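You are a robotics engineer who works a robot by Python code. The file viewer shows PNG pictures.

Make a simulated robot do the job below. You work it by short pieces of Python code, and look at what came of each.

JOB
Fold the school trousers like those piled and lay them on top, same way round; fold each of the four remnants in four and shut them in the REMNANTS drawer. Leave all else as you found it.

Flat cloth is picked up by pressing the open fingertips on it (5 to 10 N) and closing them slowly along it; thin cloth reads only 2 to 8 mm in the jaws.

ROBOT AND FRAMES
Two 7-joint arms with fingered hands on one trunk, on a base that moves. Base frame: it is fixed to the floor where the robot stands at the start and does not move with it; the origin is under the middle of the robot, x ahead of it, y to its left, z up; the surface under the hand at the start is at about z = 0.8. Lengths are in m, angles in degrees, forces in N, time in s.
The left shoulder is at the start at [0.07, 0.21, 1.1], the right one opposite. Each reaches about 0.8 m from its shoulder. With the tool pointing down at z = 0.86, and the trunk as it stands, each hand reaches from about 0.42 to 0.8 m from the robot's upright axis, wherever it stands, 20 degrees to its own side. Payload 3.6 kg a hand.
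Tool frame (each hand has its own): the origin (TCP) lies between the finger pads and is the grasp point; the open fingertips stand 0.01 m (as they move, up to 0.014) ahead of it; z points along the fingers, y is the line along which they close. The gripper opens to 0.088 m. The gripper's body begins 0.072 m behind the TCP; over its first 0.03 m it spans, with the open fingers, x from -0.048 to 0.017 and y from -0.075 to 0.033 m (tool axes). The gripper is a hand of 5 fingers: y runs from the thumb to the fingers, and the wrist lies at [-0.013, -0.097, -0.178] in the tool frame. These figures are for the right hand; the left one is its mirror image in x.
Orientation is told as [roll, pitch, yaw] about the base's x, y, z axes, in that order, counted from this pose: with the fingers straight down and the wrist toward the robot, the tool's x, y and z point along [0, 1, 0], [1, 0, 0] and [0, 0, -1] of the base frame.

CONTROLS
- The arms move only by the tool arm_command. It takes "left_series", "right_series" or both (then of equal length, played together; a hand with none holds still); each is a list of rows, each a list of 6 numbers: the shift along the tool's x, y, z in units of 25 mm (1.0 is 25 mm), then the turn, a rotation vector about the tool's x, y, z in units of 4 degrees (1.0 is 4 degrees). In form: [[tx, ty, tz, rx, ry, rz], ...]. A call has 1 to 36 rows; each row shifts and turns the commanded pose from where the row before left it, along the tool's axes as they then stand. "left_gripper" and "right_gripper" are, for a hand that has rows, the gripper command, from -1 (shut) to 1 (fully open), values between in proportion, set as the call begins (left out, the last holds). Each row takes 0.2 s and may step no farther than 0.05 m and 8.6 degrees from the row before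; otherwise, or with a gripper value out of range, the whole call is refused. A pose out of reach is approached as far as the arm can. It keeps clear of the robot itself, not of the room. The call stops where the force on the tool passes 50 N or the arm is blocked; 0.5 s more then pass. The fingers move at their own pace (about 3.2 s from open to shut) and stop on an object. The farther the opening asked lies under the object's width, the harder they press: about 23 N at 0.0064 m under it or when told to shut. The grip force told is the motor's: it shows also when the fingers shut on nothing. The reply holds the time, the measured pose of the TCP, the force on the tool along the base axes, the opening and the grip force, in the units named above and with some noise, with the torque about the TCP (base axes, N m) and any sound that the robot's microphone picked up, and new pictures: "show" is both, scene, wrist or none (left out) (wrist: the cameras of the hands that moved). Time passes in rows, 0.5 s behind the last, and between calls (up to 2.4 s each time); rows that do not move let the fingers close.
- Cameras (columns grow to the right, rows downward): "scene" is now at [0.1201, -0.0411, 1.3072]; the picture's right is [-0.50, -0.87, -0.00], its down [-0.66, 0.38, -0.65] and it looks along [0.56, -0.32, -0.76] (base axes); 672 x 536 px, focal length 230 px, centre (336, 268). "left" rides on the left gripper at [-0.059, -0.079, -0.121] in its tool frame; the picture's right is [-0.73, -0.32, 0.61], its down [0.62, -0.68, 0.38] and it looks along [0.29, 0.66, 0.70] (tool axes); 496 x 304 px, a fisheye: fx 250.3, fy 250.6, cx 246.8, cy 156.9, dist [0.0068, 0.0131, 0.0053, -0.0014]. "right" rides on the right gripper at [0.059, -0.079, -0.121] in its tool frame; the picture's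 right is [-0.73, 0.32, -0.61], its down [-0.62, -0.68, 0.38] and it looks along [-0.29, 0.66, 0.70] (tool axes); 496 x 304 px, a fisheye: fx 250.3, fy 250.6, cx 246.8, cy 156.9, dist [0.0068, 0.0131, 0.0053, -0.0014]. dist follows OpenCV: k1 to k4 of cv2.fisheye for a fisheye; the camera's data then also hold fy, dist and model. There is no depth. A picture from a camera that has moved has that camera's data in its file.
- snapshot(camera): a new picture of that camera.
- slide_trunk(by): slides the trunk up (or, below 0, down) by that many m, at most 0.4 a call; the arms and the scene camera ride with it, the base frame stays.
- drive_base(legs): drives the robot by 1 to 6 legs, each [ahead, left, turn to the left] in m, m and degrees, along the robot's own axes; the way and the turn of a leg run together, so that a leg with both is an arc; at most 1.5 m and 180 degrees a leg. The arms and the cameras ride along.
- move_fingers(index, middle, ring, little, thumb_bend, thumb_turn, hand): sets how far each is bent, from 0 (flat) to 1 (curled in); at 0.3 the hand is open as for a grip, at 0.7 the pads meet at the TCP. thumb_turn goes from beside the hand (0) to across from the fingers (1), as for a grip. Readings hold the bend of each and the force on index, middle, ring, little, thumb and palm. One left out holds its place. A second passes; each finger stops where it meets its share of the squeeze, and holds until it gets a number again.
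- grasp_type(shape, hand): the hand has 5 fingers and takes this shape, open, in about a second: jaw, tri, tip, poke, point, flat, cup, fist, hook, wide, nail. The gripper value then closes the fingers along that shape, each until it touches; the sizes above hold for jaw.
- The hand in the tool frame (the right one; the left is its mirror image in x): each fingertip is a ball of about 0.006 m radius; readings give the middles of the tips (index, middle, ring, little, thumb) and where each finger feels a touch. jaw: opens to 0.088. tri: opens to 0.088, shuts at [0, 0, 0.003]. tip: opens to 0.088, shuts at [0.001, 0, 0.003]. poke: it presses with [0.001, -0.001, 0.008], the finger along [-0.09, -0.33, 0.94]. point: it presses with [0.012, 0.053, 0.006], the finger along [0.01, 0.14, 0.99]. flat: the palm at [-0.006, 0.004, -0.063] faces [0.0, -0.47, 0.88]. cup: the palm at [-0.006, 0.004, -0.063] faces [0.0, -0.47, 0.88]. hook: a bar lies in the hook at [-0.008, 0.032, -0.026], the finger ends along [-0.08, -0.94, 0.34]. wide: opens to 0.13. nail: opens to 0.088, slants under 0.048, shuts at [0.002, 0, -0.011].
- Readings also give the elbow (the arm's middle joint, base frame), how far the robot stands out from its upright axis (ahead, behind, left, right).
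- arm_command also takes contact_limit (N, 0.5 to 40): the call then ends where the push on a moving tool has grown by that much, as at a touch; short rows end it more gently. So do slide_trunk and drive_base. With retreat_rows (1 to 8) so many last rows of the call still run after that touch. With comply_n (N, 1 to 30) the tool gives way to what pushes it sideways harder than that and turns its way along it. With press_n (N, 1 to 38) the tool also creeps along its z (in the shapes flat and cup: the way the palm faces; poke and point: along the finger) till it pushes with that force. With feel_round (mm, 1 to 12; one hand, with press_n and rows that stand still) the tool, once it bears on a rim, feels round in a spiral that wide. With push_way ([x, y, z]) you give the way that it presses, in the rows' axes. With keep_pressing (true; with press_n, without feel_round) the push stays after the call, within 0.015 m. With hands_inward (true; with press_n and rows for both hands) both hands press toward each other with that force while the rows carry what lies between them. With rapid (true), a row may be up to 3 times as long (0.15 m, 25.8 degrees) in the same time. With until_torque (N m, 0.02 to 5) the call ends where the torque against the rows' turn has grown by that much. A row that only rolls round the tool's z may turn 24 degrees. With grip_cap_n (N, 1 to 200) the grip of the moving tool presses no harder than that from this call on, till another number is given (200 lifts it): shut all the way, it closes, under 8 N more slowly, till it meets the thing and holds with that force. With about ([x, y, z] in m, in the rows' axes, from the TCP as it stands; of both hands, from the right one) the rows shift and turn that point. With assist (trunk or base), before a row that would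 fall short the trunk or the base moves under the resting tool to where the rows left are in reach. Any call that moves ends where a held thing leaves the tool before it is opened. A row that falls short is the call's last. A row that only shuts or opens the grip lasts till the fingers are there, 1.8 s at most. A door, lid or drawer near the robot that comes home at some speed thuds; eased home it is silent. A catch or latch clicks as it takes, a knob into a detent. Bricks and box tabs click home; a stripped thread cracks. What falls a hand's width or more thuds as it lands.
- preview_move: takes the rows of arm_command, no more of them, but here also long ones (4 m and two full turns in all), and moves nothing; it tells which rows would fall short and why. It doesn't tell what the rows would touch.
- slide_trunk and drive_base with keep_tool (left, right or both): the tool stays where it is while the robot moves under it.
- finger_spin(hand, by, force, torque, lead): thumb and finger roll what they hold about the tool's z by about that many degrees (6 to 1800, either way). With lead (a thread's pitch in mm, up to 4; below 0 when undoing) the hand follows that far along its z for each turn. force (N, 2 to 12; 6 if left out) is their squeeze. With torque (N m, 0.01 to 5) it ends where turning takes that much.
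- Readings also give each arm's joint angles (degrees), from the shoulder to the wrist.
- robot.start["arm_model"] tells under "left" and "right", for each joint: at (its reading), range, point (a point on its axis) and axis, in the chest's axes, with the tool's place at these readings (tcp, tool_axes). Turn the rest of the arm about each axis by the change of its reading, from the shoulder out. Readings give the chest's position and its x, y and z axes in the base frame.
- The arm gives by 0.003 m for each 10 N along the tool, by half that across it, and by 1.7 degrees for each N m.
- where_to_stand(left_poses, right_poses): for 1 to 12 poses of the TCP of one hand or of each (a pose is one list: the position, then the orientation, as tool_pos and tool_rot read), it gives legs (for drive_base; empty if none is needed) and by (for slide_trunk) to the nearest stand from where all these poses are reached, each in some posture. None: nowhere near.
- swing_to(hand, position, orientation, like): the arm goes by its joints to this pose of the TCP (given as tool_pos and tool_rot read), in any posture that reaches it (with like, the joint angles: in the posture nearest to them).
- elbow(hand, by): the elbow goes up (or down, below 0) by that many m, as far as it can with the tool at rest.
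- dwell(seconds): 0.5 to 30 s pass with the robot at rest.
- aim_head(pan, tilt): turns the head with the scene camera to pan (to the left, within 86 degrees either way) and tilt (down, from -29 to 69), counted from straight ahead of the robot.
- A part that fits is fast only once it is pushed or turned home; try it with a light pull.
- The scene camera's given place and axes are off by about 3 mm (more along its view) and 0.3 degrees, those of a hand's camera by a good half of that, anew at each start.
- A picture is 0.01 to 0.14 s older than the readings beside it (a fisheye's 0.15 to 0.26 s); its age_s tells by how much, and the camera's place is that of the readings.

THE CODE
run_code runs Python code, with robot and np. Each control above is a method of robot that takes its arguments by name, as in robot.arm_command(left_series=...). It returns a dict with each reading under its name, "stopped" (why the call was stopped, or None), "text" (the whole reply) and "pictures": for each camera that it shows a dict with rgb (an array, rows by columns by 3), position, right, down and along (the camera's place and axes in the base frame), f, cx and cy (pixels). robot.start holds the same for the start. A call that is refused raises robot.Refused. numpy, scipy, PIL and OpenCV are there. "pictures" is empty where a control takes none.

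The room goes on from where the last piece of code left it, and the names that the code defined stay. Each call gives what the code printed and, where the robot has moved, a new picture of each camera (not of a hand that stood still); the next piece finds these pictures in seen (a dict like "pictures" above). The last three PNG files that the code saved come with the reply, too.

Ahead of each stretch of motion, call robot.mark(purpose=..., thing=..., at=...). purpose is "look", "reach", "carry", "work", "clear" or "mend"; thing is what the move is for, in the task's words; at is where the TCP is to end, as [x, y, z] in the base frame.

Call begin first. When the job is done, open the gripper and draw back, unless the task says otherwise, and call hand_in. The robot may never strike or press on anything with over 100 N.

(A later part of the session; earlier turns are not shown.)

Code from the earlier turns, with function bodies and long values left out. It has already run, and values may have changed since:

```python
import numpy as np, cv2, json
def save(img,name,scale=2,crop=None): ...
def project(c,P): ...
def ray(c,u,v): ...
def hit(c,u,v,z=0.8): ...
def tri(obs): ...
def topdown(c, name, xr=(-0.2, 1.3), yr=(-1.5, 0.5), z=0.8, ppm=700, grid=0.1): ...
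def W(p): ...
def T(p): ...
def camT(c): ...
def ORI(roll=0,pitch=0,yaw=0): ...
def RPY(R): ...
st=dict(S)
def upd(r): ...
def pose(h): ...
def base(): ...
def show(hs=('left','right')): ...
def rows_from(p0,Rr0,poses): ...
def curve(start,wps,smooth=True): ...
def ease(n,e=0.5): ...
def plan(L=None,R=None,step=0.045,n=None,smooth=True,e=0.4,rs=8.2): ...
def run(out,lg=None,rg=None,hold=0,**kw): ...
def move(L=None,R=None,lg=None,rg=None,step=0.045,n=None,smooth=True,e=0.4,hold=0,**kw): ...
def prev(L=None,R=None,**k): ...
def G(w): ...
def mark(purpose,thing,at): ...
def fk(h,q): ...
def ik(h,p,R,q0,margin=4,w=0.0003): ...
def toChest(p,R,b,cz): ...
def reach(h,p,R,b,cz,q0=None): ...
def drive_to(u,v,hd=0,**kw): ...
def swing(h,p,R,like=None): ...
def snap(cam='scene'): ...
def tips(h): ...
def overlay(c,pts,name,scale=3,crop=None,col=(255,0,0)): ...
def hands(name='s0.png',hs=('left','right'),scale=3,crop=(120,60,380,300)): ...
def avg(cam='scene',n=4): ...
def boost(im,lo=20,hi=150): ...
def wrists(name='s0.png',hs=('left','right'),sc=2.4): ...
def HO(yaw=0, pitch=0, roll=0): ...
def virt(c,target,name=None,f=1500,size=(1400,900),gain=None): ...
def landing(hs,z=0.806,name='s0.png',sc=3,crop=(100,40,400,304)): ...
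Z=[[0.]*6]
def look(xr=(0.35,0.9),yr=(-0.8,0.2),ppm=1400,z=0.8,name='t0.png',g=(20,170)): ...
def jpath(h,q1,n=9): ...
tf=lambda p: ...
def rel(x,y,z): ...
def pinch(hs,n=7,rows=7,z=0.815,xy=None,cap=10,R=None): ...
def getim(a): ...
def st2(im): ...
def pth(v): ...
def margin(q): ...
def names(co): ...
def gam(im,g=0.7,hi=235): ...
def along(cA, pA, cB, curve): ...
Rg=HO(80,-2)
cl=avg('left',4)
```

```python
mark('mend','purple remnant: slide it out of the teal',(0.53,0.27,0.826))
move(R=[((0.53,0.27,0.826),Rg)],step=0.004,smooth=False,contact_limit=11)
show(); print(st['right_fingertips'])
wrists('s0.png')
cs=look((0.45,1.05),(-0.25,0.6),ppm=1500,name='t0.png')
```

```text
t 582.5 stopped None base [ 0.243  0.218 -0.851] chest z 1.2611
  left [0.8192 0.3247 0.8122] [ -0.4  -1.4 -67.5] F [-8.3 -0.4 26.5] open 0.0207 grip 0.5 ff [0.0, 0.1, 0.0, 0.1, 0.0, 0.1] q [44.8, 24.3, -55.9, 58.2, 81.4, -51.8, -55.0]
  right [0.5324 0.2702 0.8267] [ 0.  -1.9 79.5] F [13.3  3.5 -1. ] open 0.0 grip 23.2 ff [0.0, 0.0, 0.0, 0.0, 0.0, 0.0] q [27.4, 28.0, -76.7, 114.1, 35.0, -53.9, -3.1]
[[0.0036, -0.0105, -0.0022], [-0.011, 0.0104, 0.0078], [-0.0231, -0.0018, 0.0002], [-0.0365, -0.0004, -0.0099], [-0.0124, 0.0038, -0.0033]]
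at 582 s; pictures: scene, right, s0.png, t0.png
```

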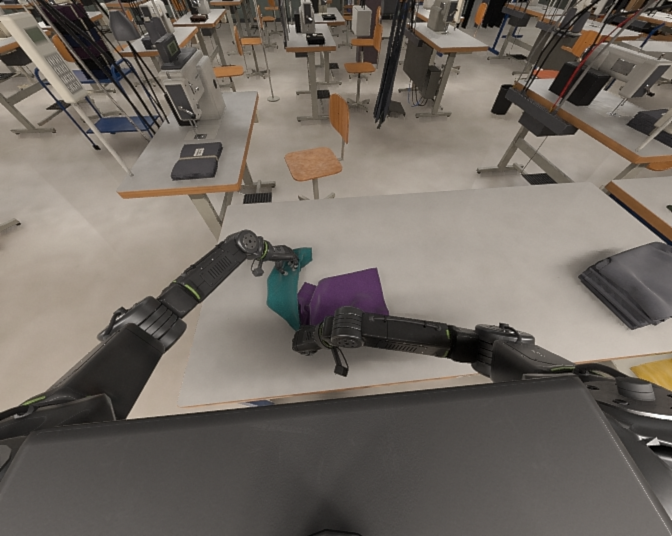

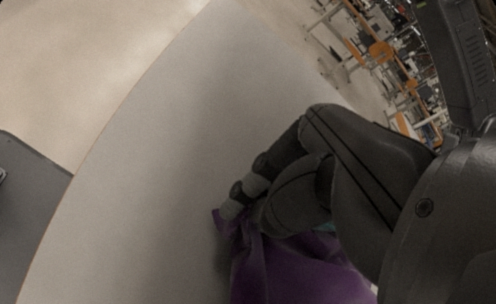

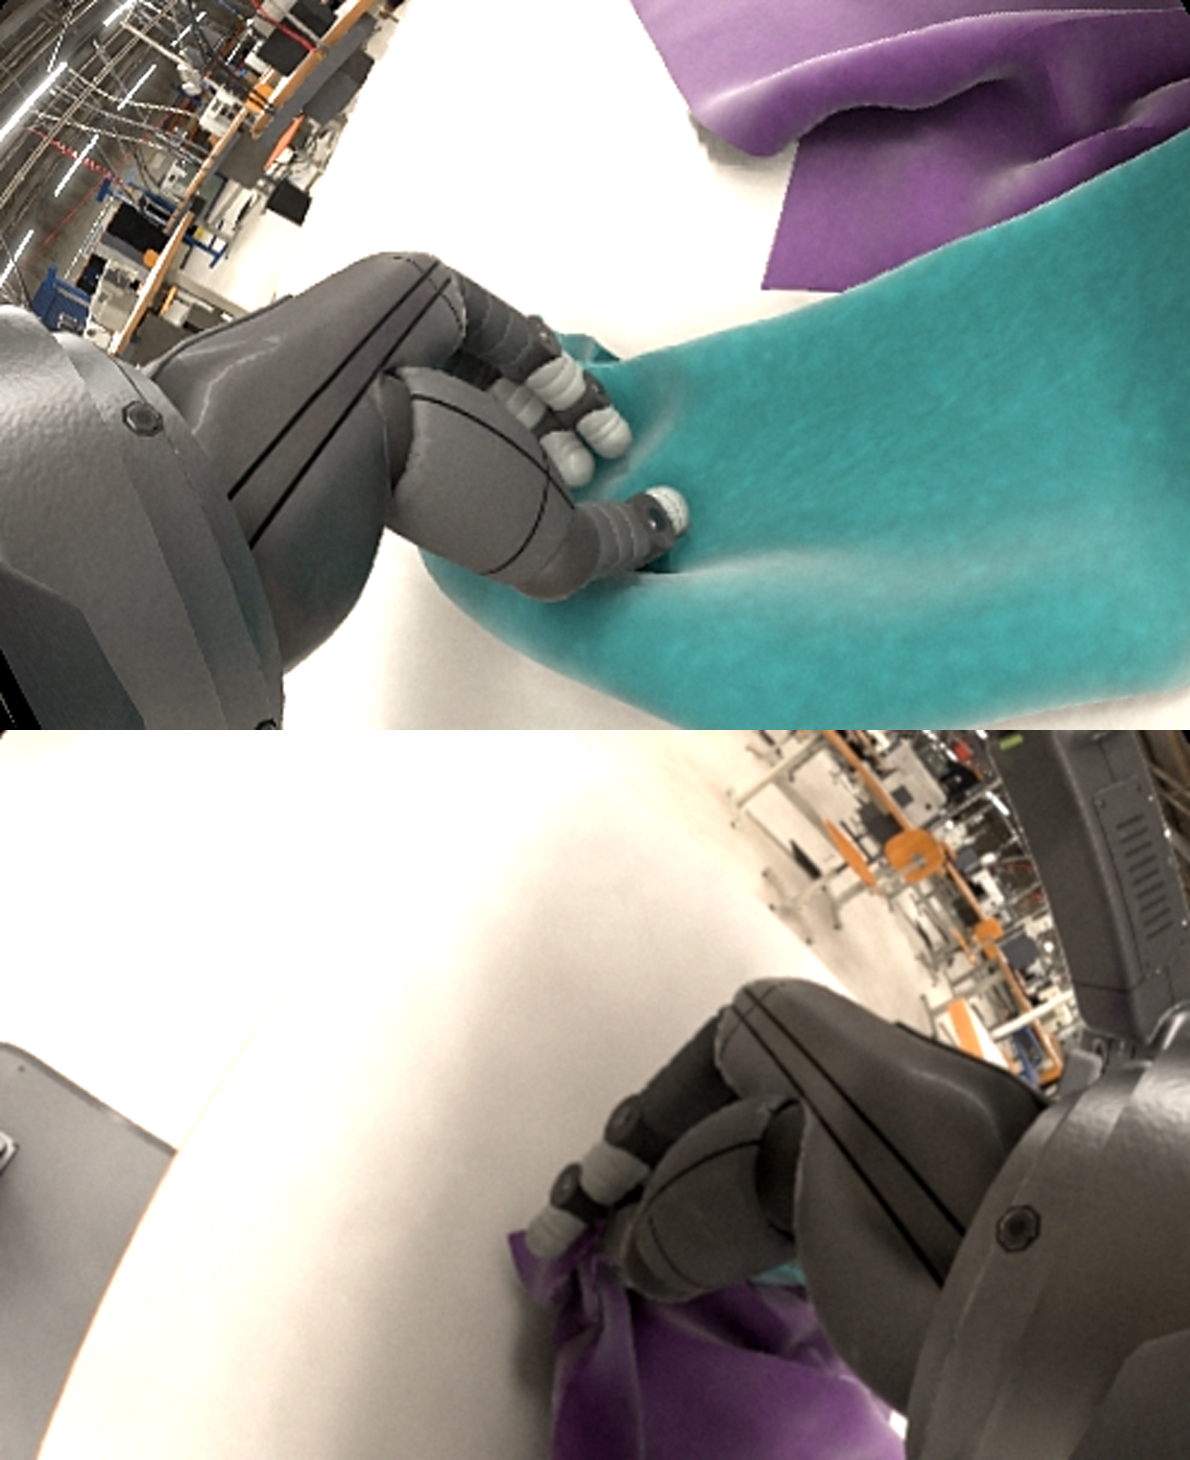

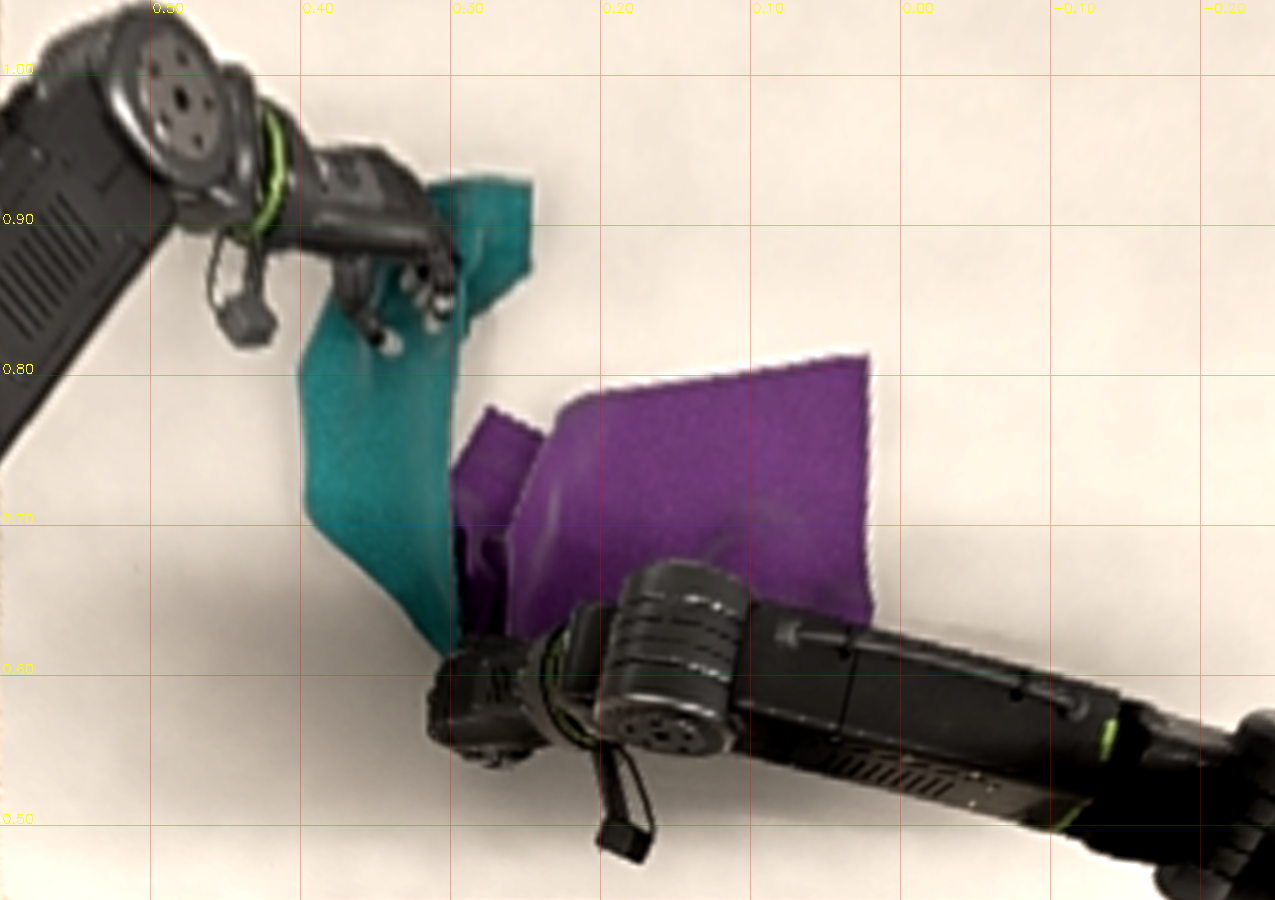

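```python
mark('mend','purple remnant: slide it out of the teal',(0.505,0.265,0.83))
move(R=[((0.505,0.265,0.83),Rg)],step=0.003,smooth=False,contact_limit=8)
show(); print(st['right_fingertips']); print(st['text'][:300])
wrists('s0.png')
cs=look((0.45,1.05),(-0.25,0.6),ppm=1500,name='t0.png')
```

```text
t 585.2 stopped None base [ 0.243  0.218 -0.851] chest z 1.2611
  left [0.8185 0.3243 0.8121] [ -0.6  -1.4 -67.5] F [-10.3  -0.9  26.9] open 0.0205 grip 0.1 ff [0.1, 0.0, 0.0, 0.1, 0.0, 0.0] q [44.8, 24.2, -55.8, 58.1, 81.5, -51.9, -55.0]
  right [0.5055 0.2643 0.8296] [ 0.2 -1.9 79.7] F [14.   3.2 -1.9] open 0.0 grip 23.2 ff [0.0, 0.0, 0.1, 0.1, 0.1, 0.0] q [24.4, 29.9, -77.4, 118.7, 31.1, -55.1, -0.9]
[[0.0033, -0.0155, -0.0056], [-0.0108, 0.0132, 0.0085], [-0.0231, -0.0018, 0.0002], [-0.0365, -0.0004, -0.0099], [-0.0112, 0.0084, -0.0044]]
time: 585.2
left_tool_pos: [0.8803, 0.0118, 0.8121]
left_tool_rot: [-0.6, -1.4, -88.3]
left_force: [-10.0, 2.8, 26.9]
left_still pressing with: 26
left_wrist_torque: [0.15, 0.27, 0.11]
left_opening: 0.0205
left_grasp_force: 0.1
left_shape: jaw
left_bend: [0.64, 0.65, 0.67, 0.67, 0.6, 0.95]
left_fing
at 585 s; pictures: scene, right, s0.png, t0.png
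```

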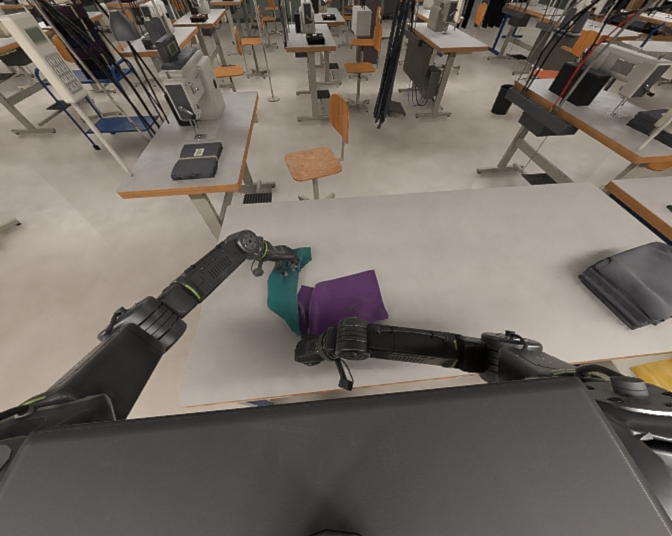

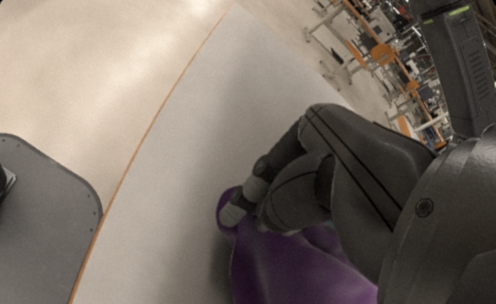

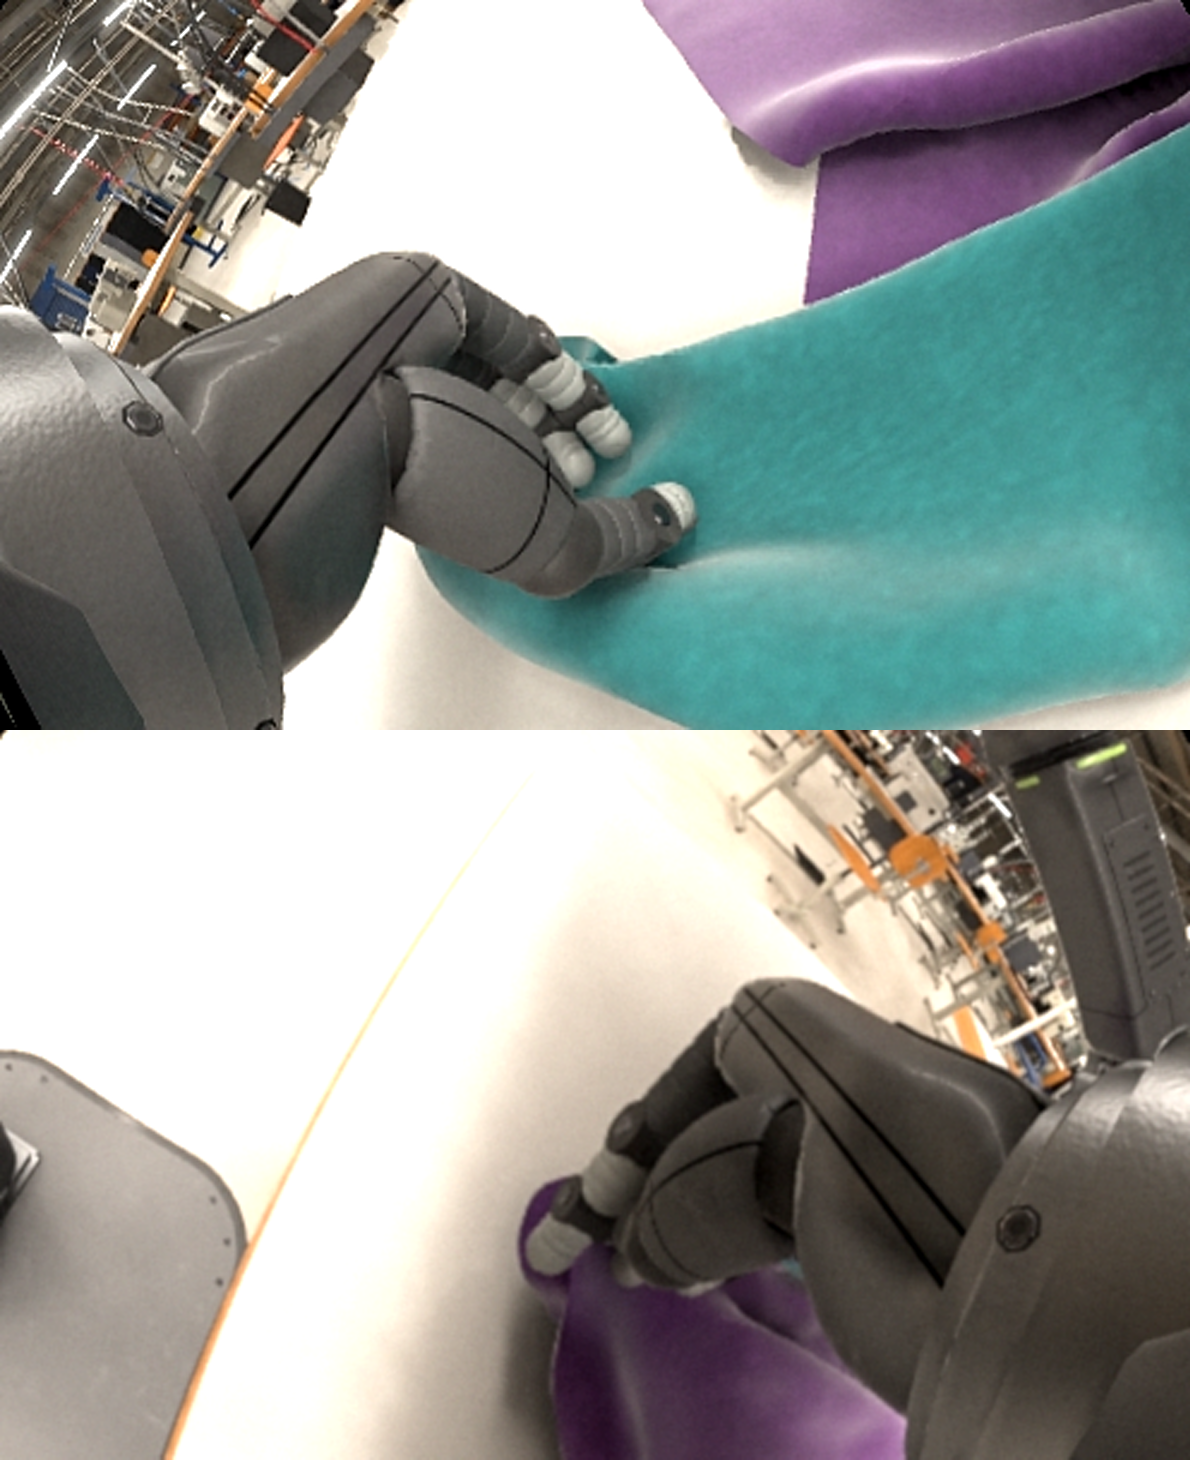

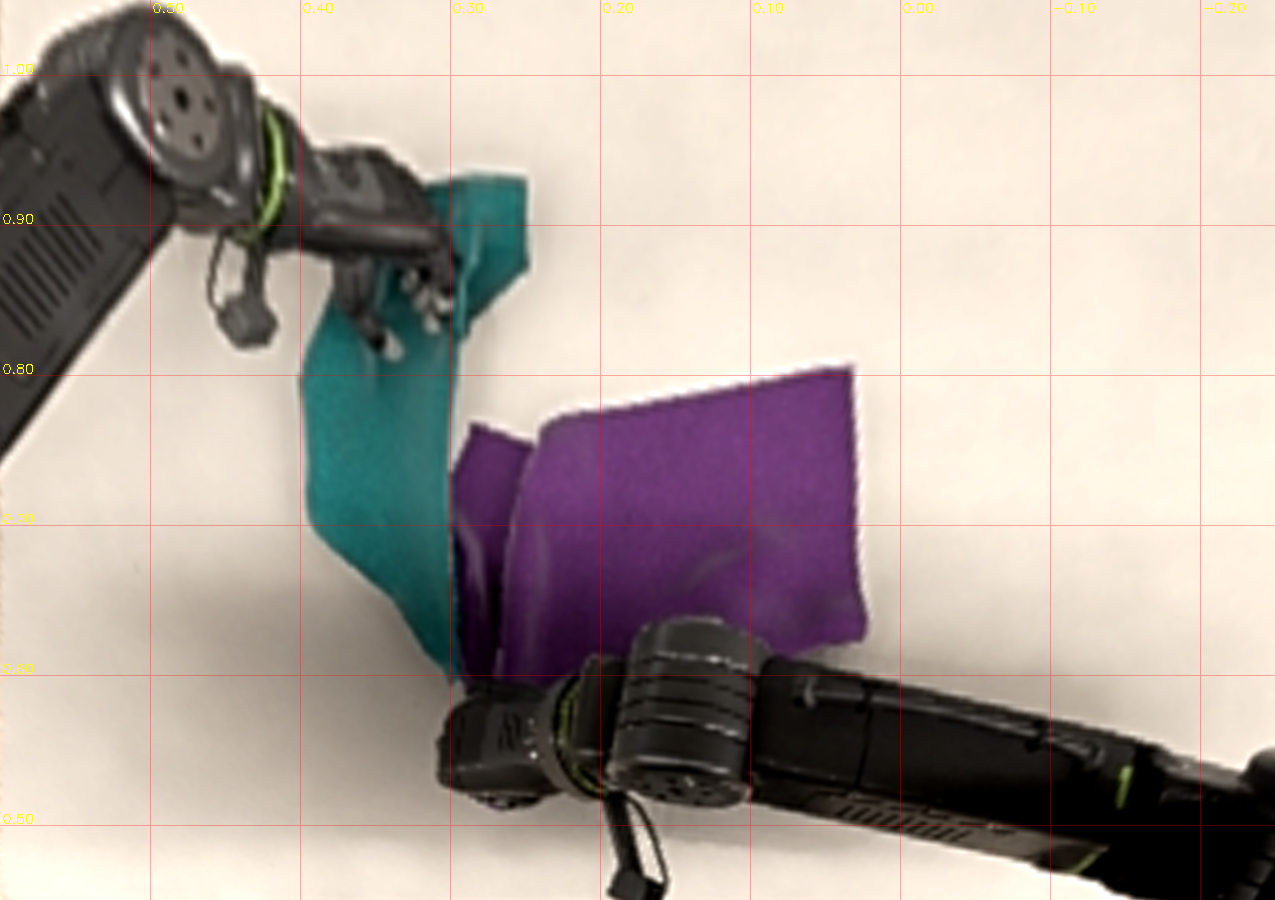

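```python
mark('clear','purple and teal remnants',(0.56,0.265,0.83))
move(R=[((0.56,0.268,0.822),Rg)],step=0.02)
upd(robot.arm_command(right_series=Z*4,right_gripper=G(0.044)))
pl,Rl=pose('left')
L=[((0.82,0.328,0.86),Rl),((0.77,0.42,0.93),HO(-35,-2)),((0.72,0.44,0.95),HO(-20,-2))]
R=[((0.56,0.262,0.87),Rg),((0.62,0.12,0.93),HO(45,-2)),((0.70,-0.05,0.93),HO(15,-2))]
r=prev(L=L,R=R)
if 'every row' in r['text']:
    mark('clear','purple and teal remnants',(0.70,-0.05,0.93))
    move(L=L,R=R,lg=G(0.044))
show()
cs=look((0.45,1.05),(-0.25,0.6),ppm=1500,name='t0.png')
wrists('s0.png')
```

```text
12 rows: every row is in reach
left fingertips at the last pose, as now bent (base frame): [[0.839, 0.144, 0.936], [0.847, 0.155, 0.937], [0.853, 0.168, 0.939], [0.864, 0.176, 0.949], [0.815, 0.161, 0.937]]
right fingertips at the last pose, as now bent (base frame): [[0.656, -0.293, 0.926], [0.661, -0.308, 0.927], [0.652, -0.321, 0.929], [0.652, -0.334, 0.939], [0.624, -0.294, 0.926]]
t 593.1 stopped None base [ 0.243  0.217 -0.851] chest z 1.262
  left [0.721  0.4418 0.9391] [  0.2  -2.1 -20.4] F [ 0.4 -0.   0.6] open 0.0434 grip 0.2 ff [0.0, 0.0, 0.1, 0.0, 0.0, 0.0] q [26.5, 61.6, -44.3, 119.8, 40.8, -56.4, 32.9]
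  right [ 0.7007 -0.0502  0.9288] [ 0.3 -2.2 15.2] F [-0.7  0.3  0.1] open 0.0427 grip 0.0 ff [0.0, 0.0, 0.0, 0.0, 0.1, 0.0] q [21.4, 67.6, -42.8, 120.7, 39.6, -51.1, 37.3]
at 594 s; pictures: scene, right, left, t0.png, s0.png
```

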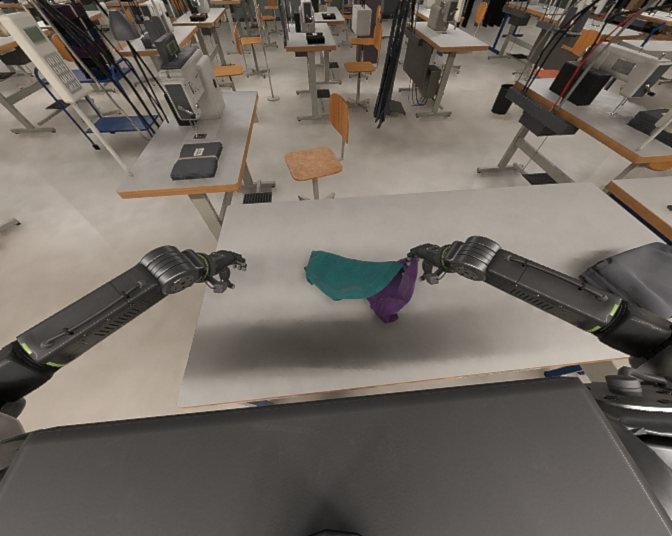

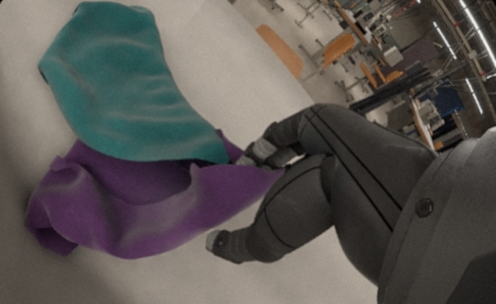

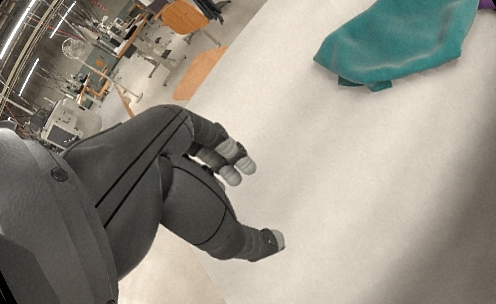

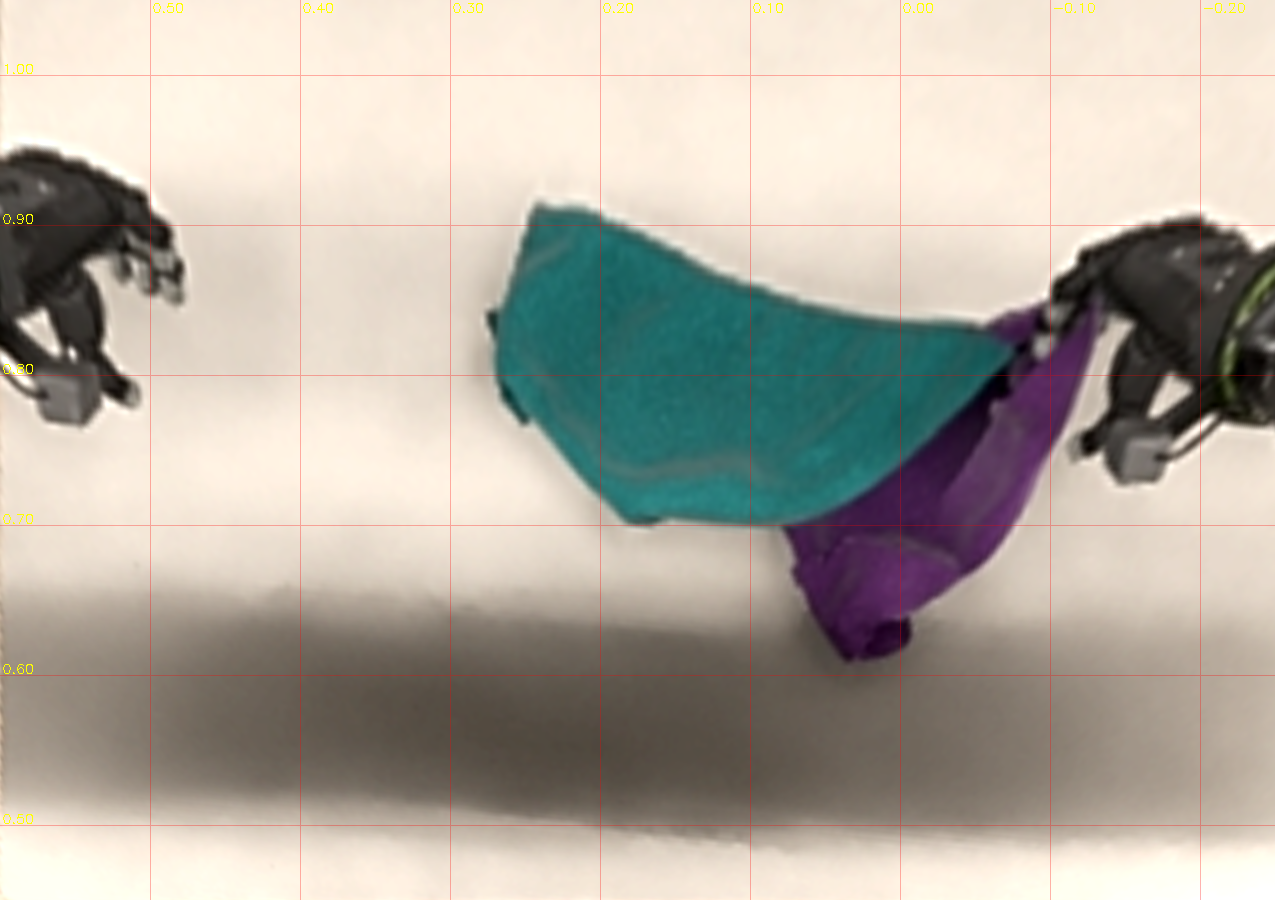

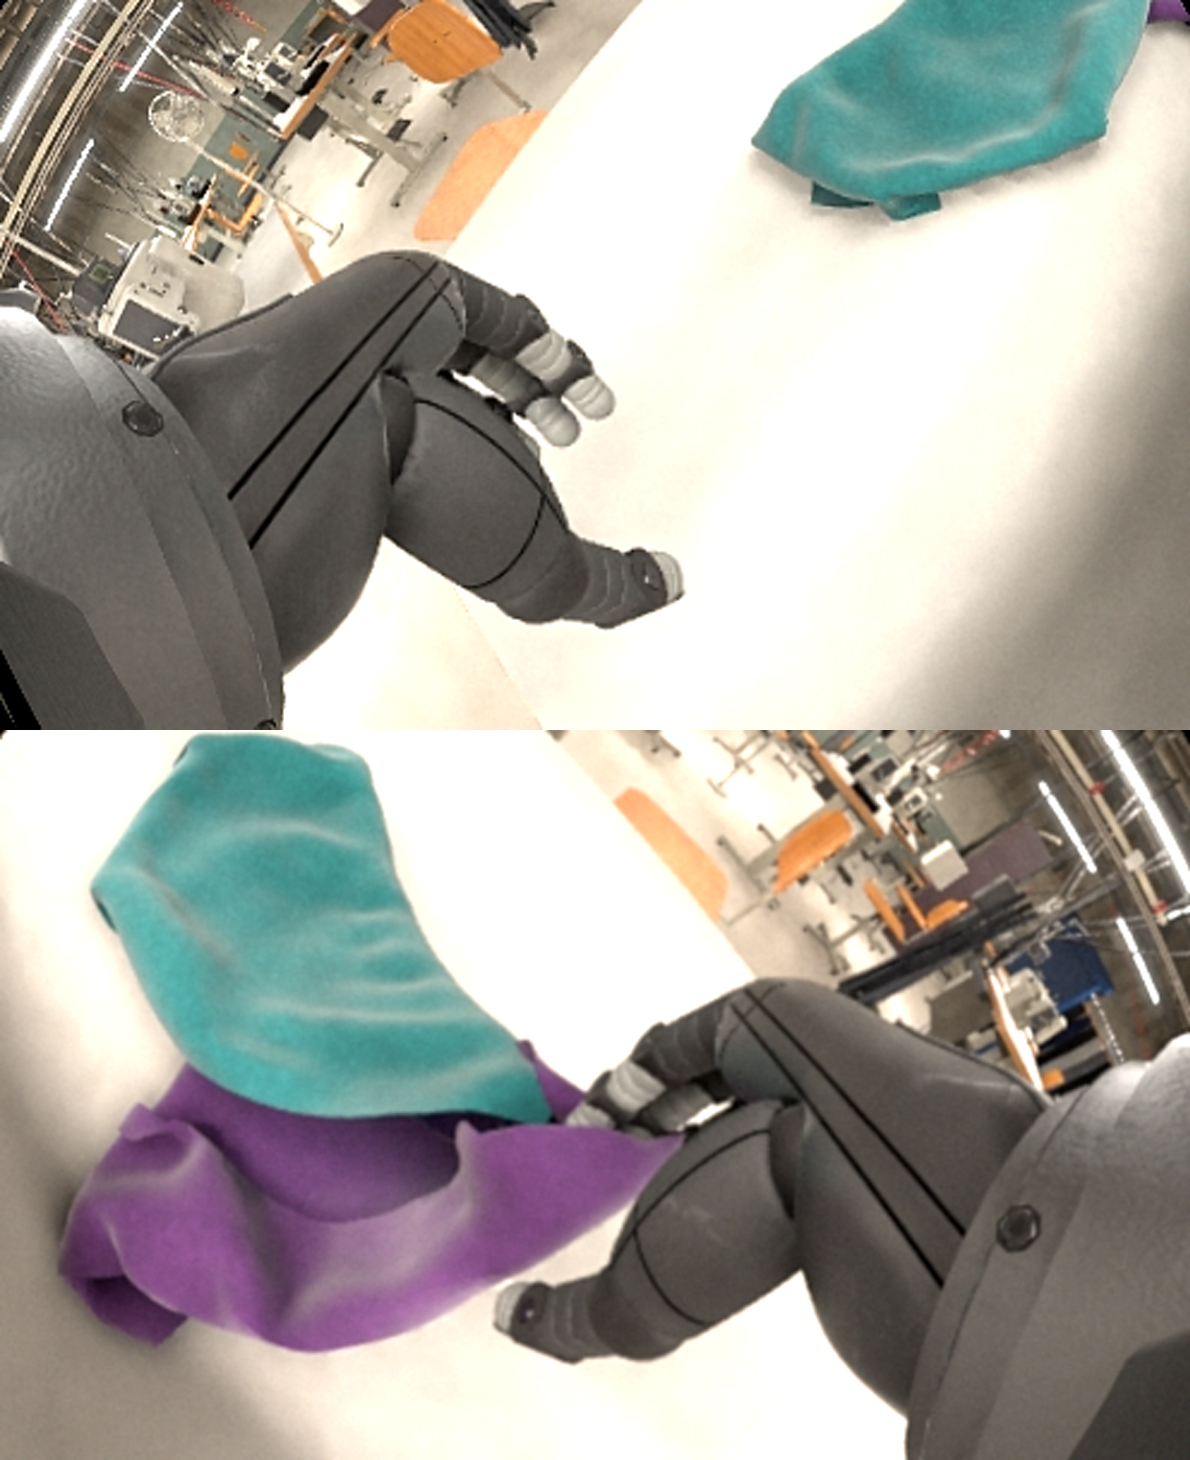

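```python
print(st['right_fingertips'],st['right_bend'])
cs=avg('scene',8); cr=avg('right',6)
p,_=pose('right')
vs=virt(cs,p+np.array([0.02,0.02,-0.02]),'s0.png',f=2600,size=(1400,900),gain=(5,140))
vr=virt(cr,p+np.array([0.025,0,0]),'s1.png',f=1400,size=(1400,900),gain=(5,130))
```

```text
[[0.0056, 0.028, 0.004], [-0.0091, 0.0278, 0.0042], [-0.0229, 0.0293, -0.0001], [-0.0364, 0.0301, -0.01], [-0.0004, -0.028, 0.0017]] [0.5, 0.5, 0.5, 0.5, 0.5, 1.0]
at 594 s; pictures: s0.png, s1.png
```

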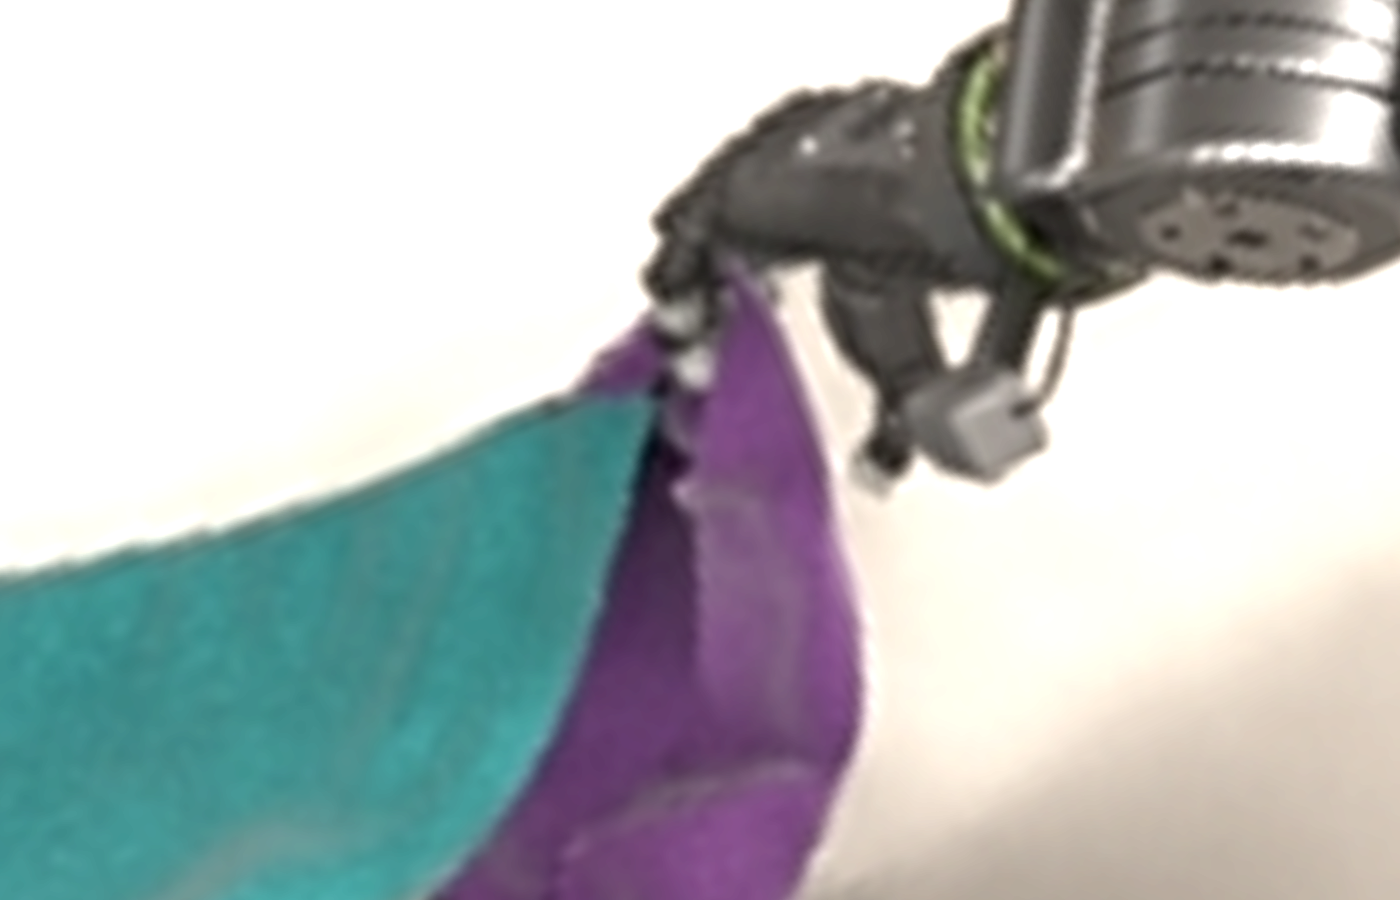

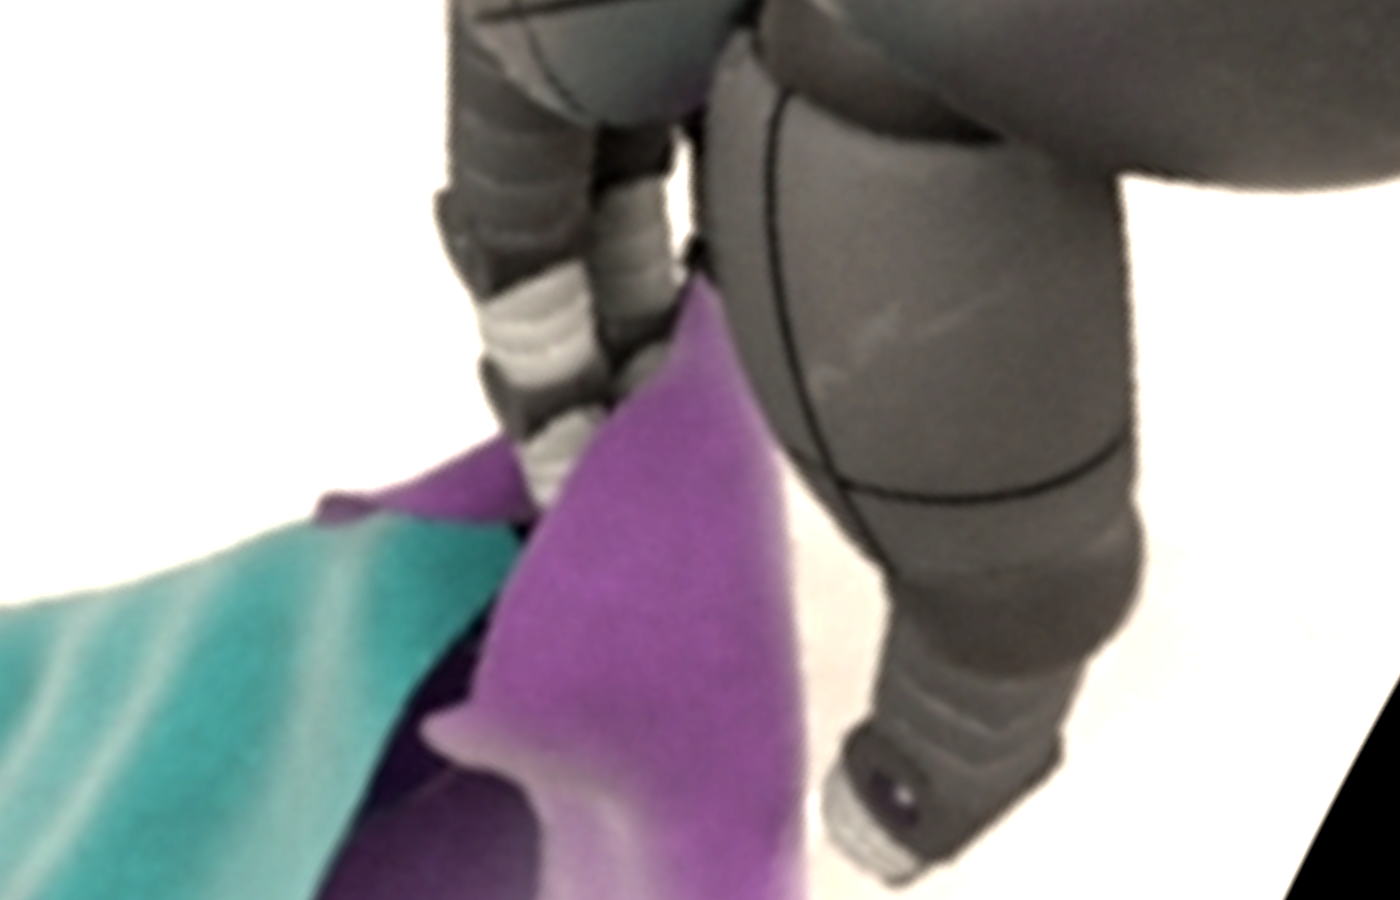

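```python
R=[((0.705,0.0,1.05),HO(20,-22)),((0.71,0.05,1.27),HO(25,-56))]
r=prev(R=R)
if 'every row' in r['text']:
    mark('mend','purple and teal remnants: hang them out',(0.71,0.05,1.27))
    move(R=R,rg=-1,grip_cap_n=8,step=0.035,hold=3)
show()
cs=avg('scene',6); cl=avg('left',4); cr=avg('right',4)
vs=virt(cs,(0.71,0.06,1.03),'s0.png',f=1100,size=(1000,1100),gain=(5,170))
wrists('s1.png')
```

```text
10 rows: right hand would fall short: row 7, 8 (row 7: joint 4 at its end (1 is at the shoulder); short by 0.021 m and 3.0 degrees; the last pose is in reach with the trunk moved by -0.05 m; with assist the robot looks for a place from which the rows are in reach)
right fingertips at the last pose, as now bent (base frame): [[0.701, -0.199, 1.291], [0.701, -0.213, 1.291], [0.701, -0.227, 1.294], [0.694, -0.241, 1.3], [0.669, -0.206, 1.245]]
t 593.1 stopped None base [ 0.243  0.217 -0.851] chest z 1.262
  left [0.721  0.4418 0.9391] [  0.2  -2.1 -20.4] F [ 0.4 -0.   0.6] open 0.0434 grip 0.2 ff [0.0, 0.0, 0.1, 0.0, 0.0, 0.0] q [26.5, 61.6, -44.3, 119.8, 40.8, -56.4, 32.9]
  right [ 0.7007 -0.0502  0.9288] [ 0.3 -2.2 15.2] F [-0.7  0.3  0.1] open 0.0427 grip 0.0 ff [0.0, 0.0, 0.0, 0.0, 0.1, 0.0] q [21.4, 67.6, -42.8, 120.7, 39.6, -51.1, 37.3]
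at 594 s; pictures: scene, s0.png, s1.png
```

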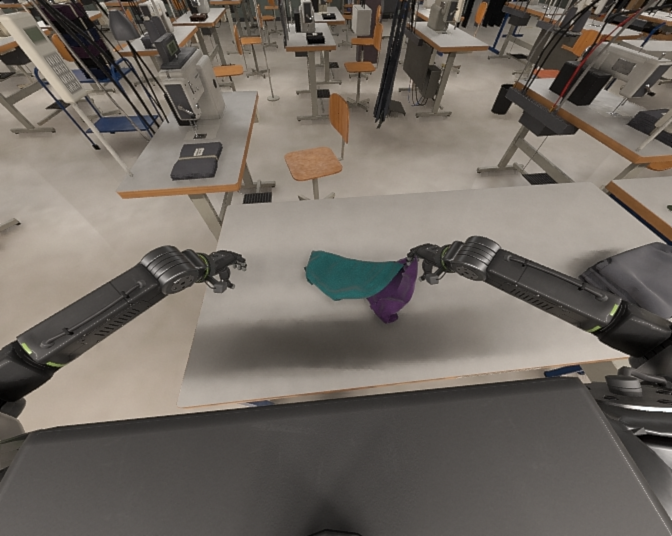

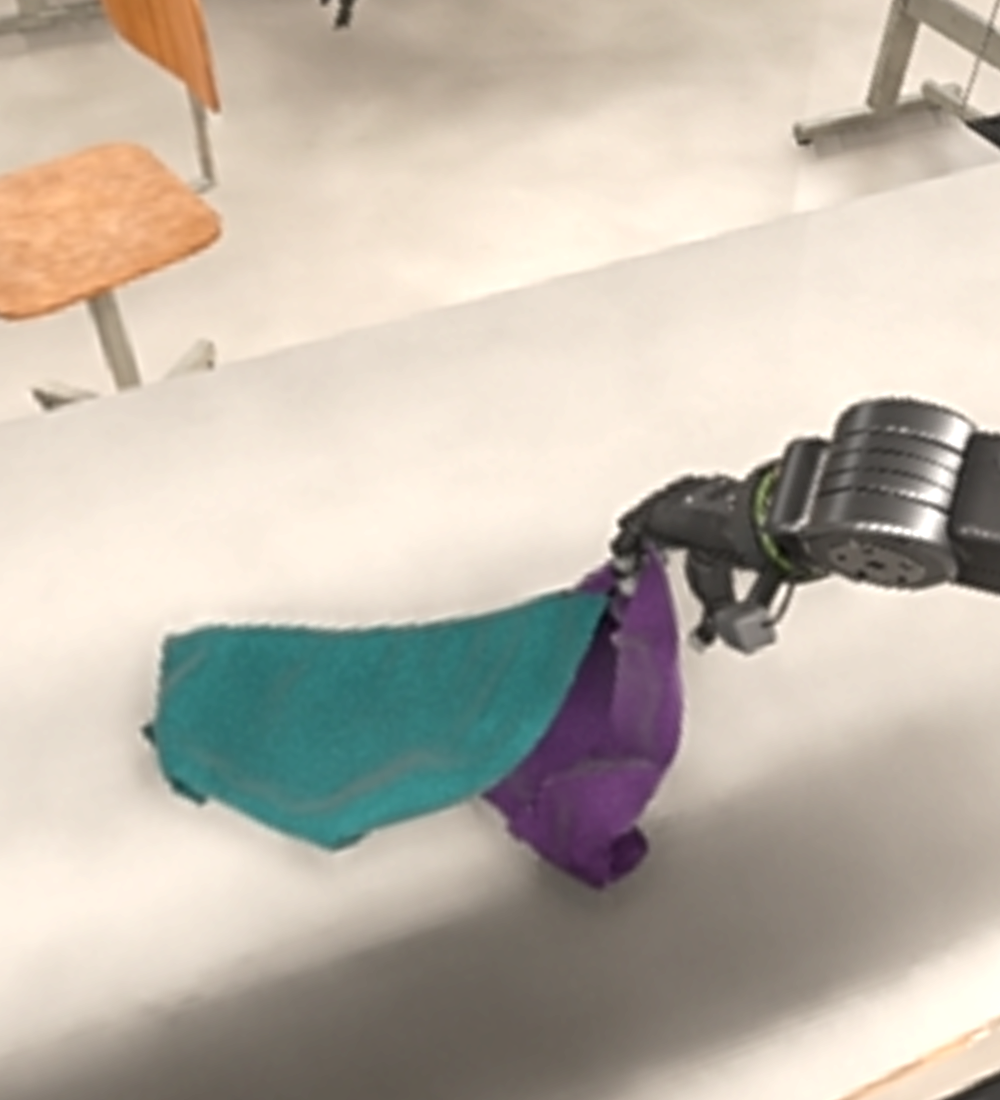

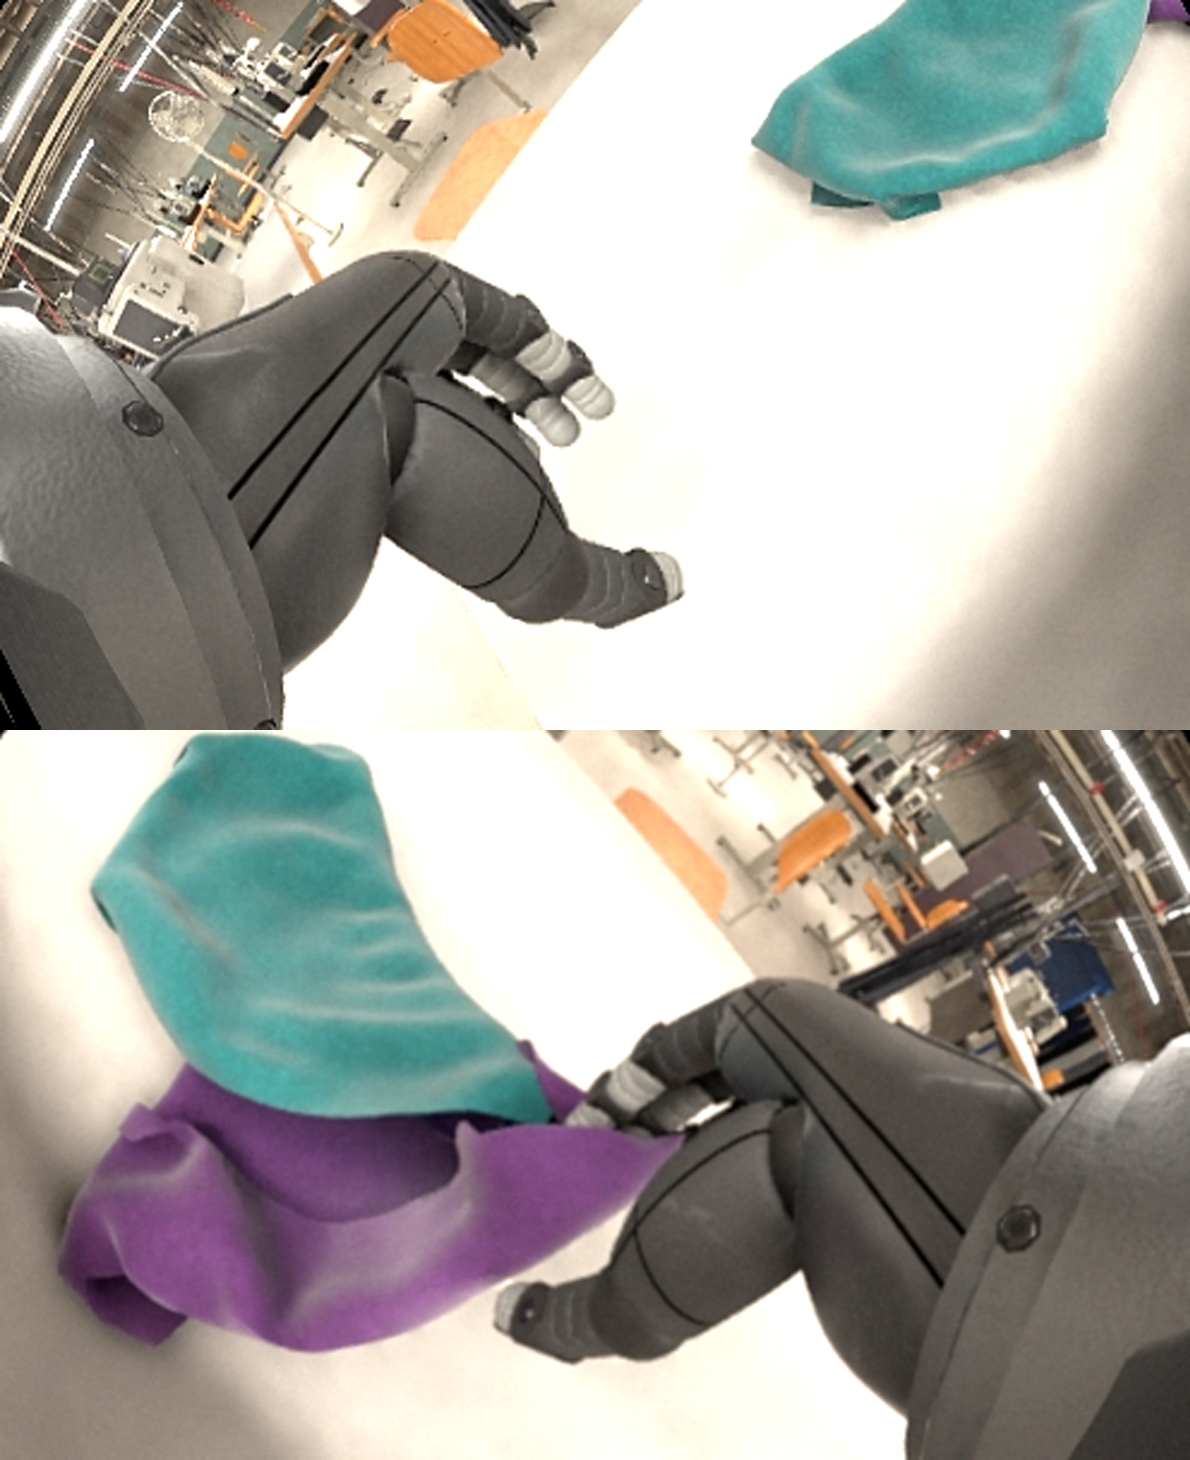

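```python
R=[((0.735,0.01,1.05),HO(20,-22)),((0.78,0.08,1.27),HO(25,-56))]
r=prev(R=R)
if 'every row' in r['text']:
    mark('mend','purple and teal remnants: hang them out',(0.78,0.08,1.27))
    move(R=R,rg=-1,grip_cap_n=8,step=0.035,hold=3)
    show()
    cs=avg('scene',6); cl=avg('left',4); cr=avg('right',4)
    vs=virt(cs,(0.78,0.08,1.05),'s0.png',f=1300,size=(1000,1100),gain=(5,170))
    wrists('s1.png')
```

```text
10 rows: every row is in reach
right fingertips at the last pose, as now bent (base frame): [[0.777, -0.196, 1.29], [0.778, -0.21, 1.291], [0.777, -0.224, 1.294], [0.77, -0.237, 1.3], [0.745, -0.203, 1.245]]
t 596.9 stopped None base [ 0.243  0.217 -0.851] chest z 1.2611
  left [0.7209 0.442  0.9389] [  0.2  -2.1 -20.4] F [ 0.3 -0.3  0.5] open 0.0434 grip 0.0 ff [0.0, 0.0, 0.0, 0.1, 0.1, 0.0] q [26.5, 61.7, -44.3, 120.0, 40.8, -56.5, 33.0]
  right [0.7815 0.0812 1.2694] [ -0.4 -55.7  25.1] F [ 0.2  0.6 -1.1] open 0.0 grip 2.7 ff [0.1, 0.0, 0.0, 0.0, 0.0, 0.1] q [44.4, 50.2, -29.4, 132.6, 24.2, -48.2, 44.7]
at 597 s; pictures: scene, right, s0.png, s1.png
```

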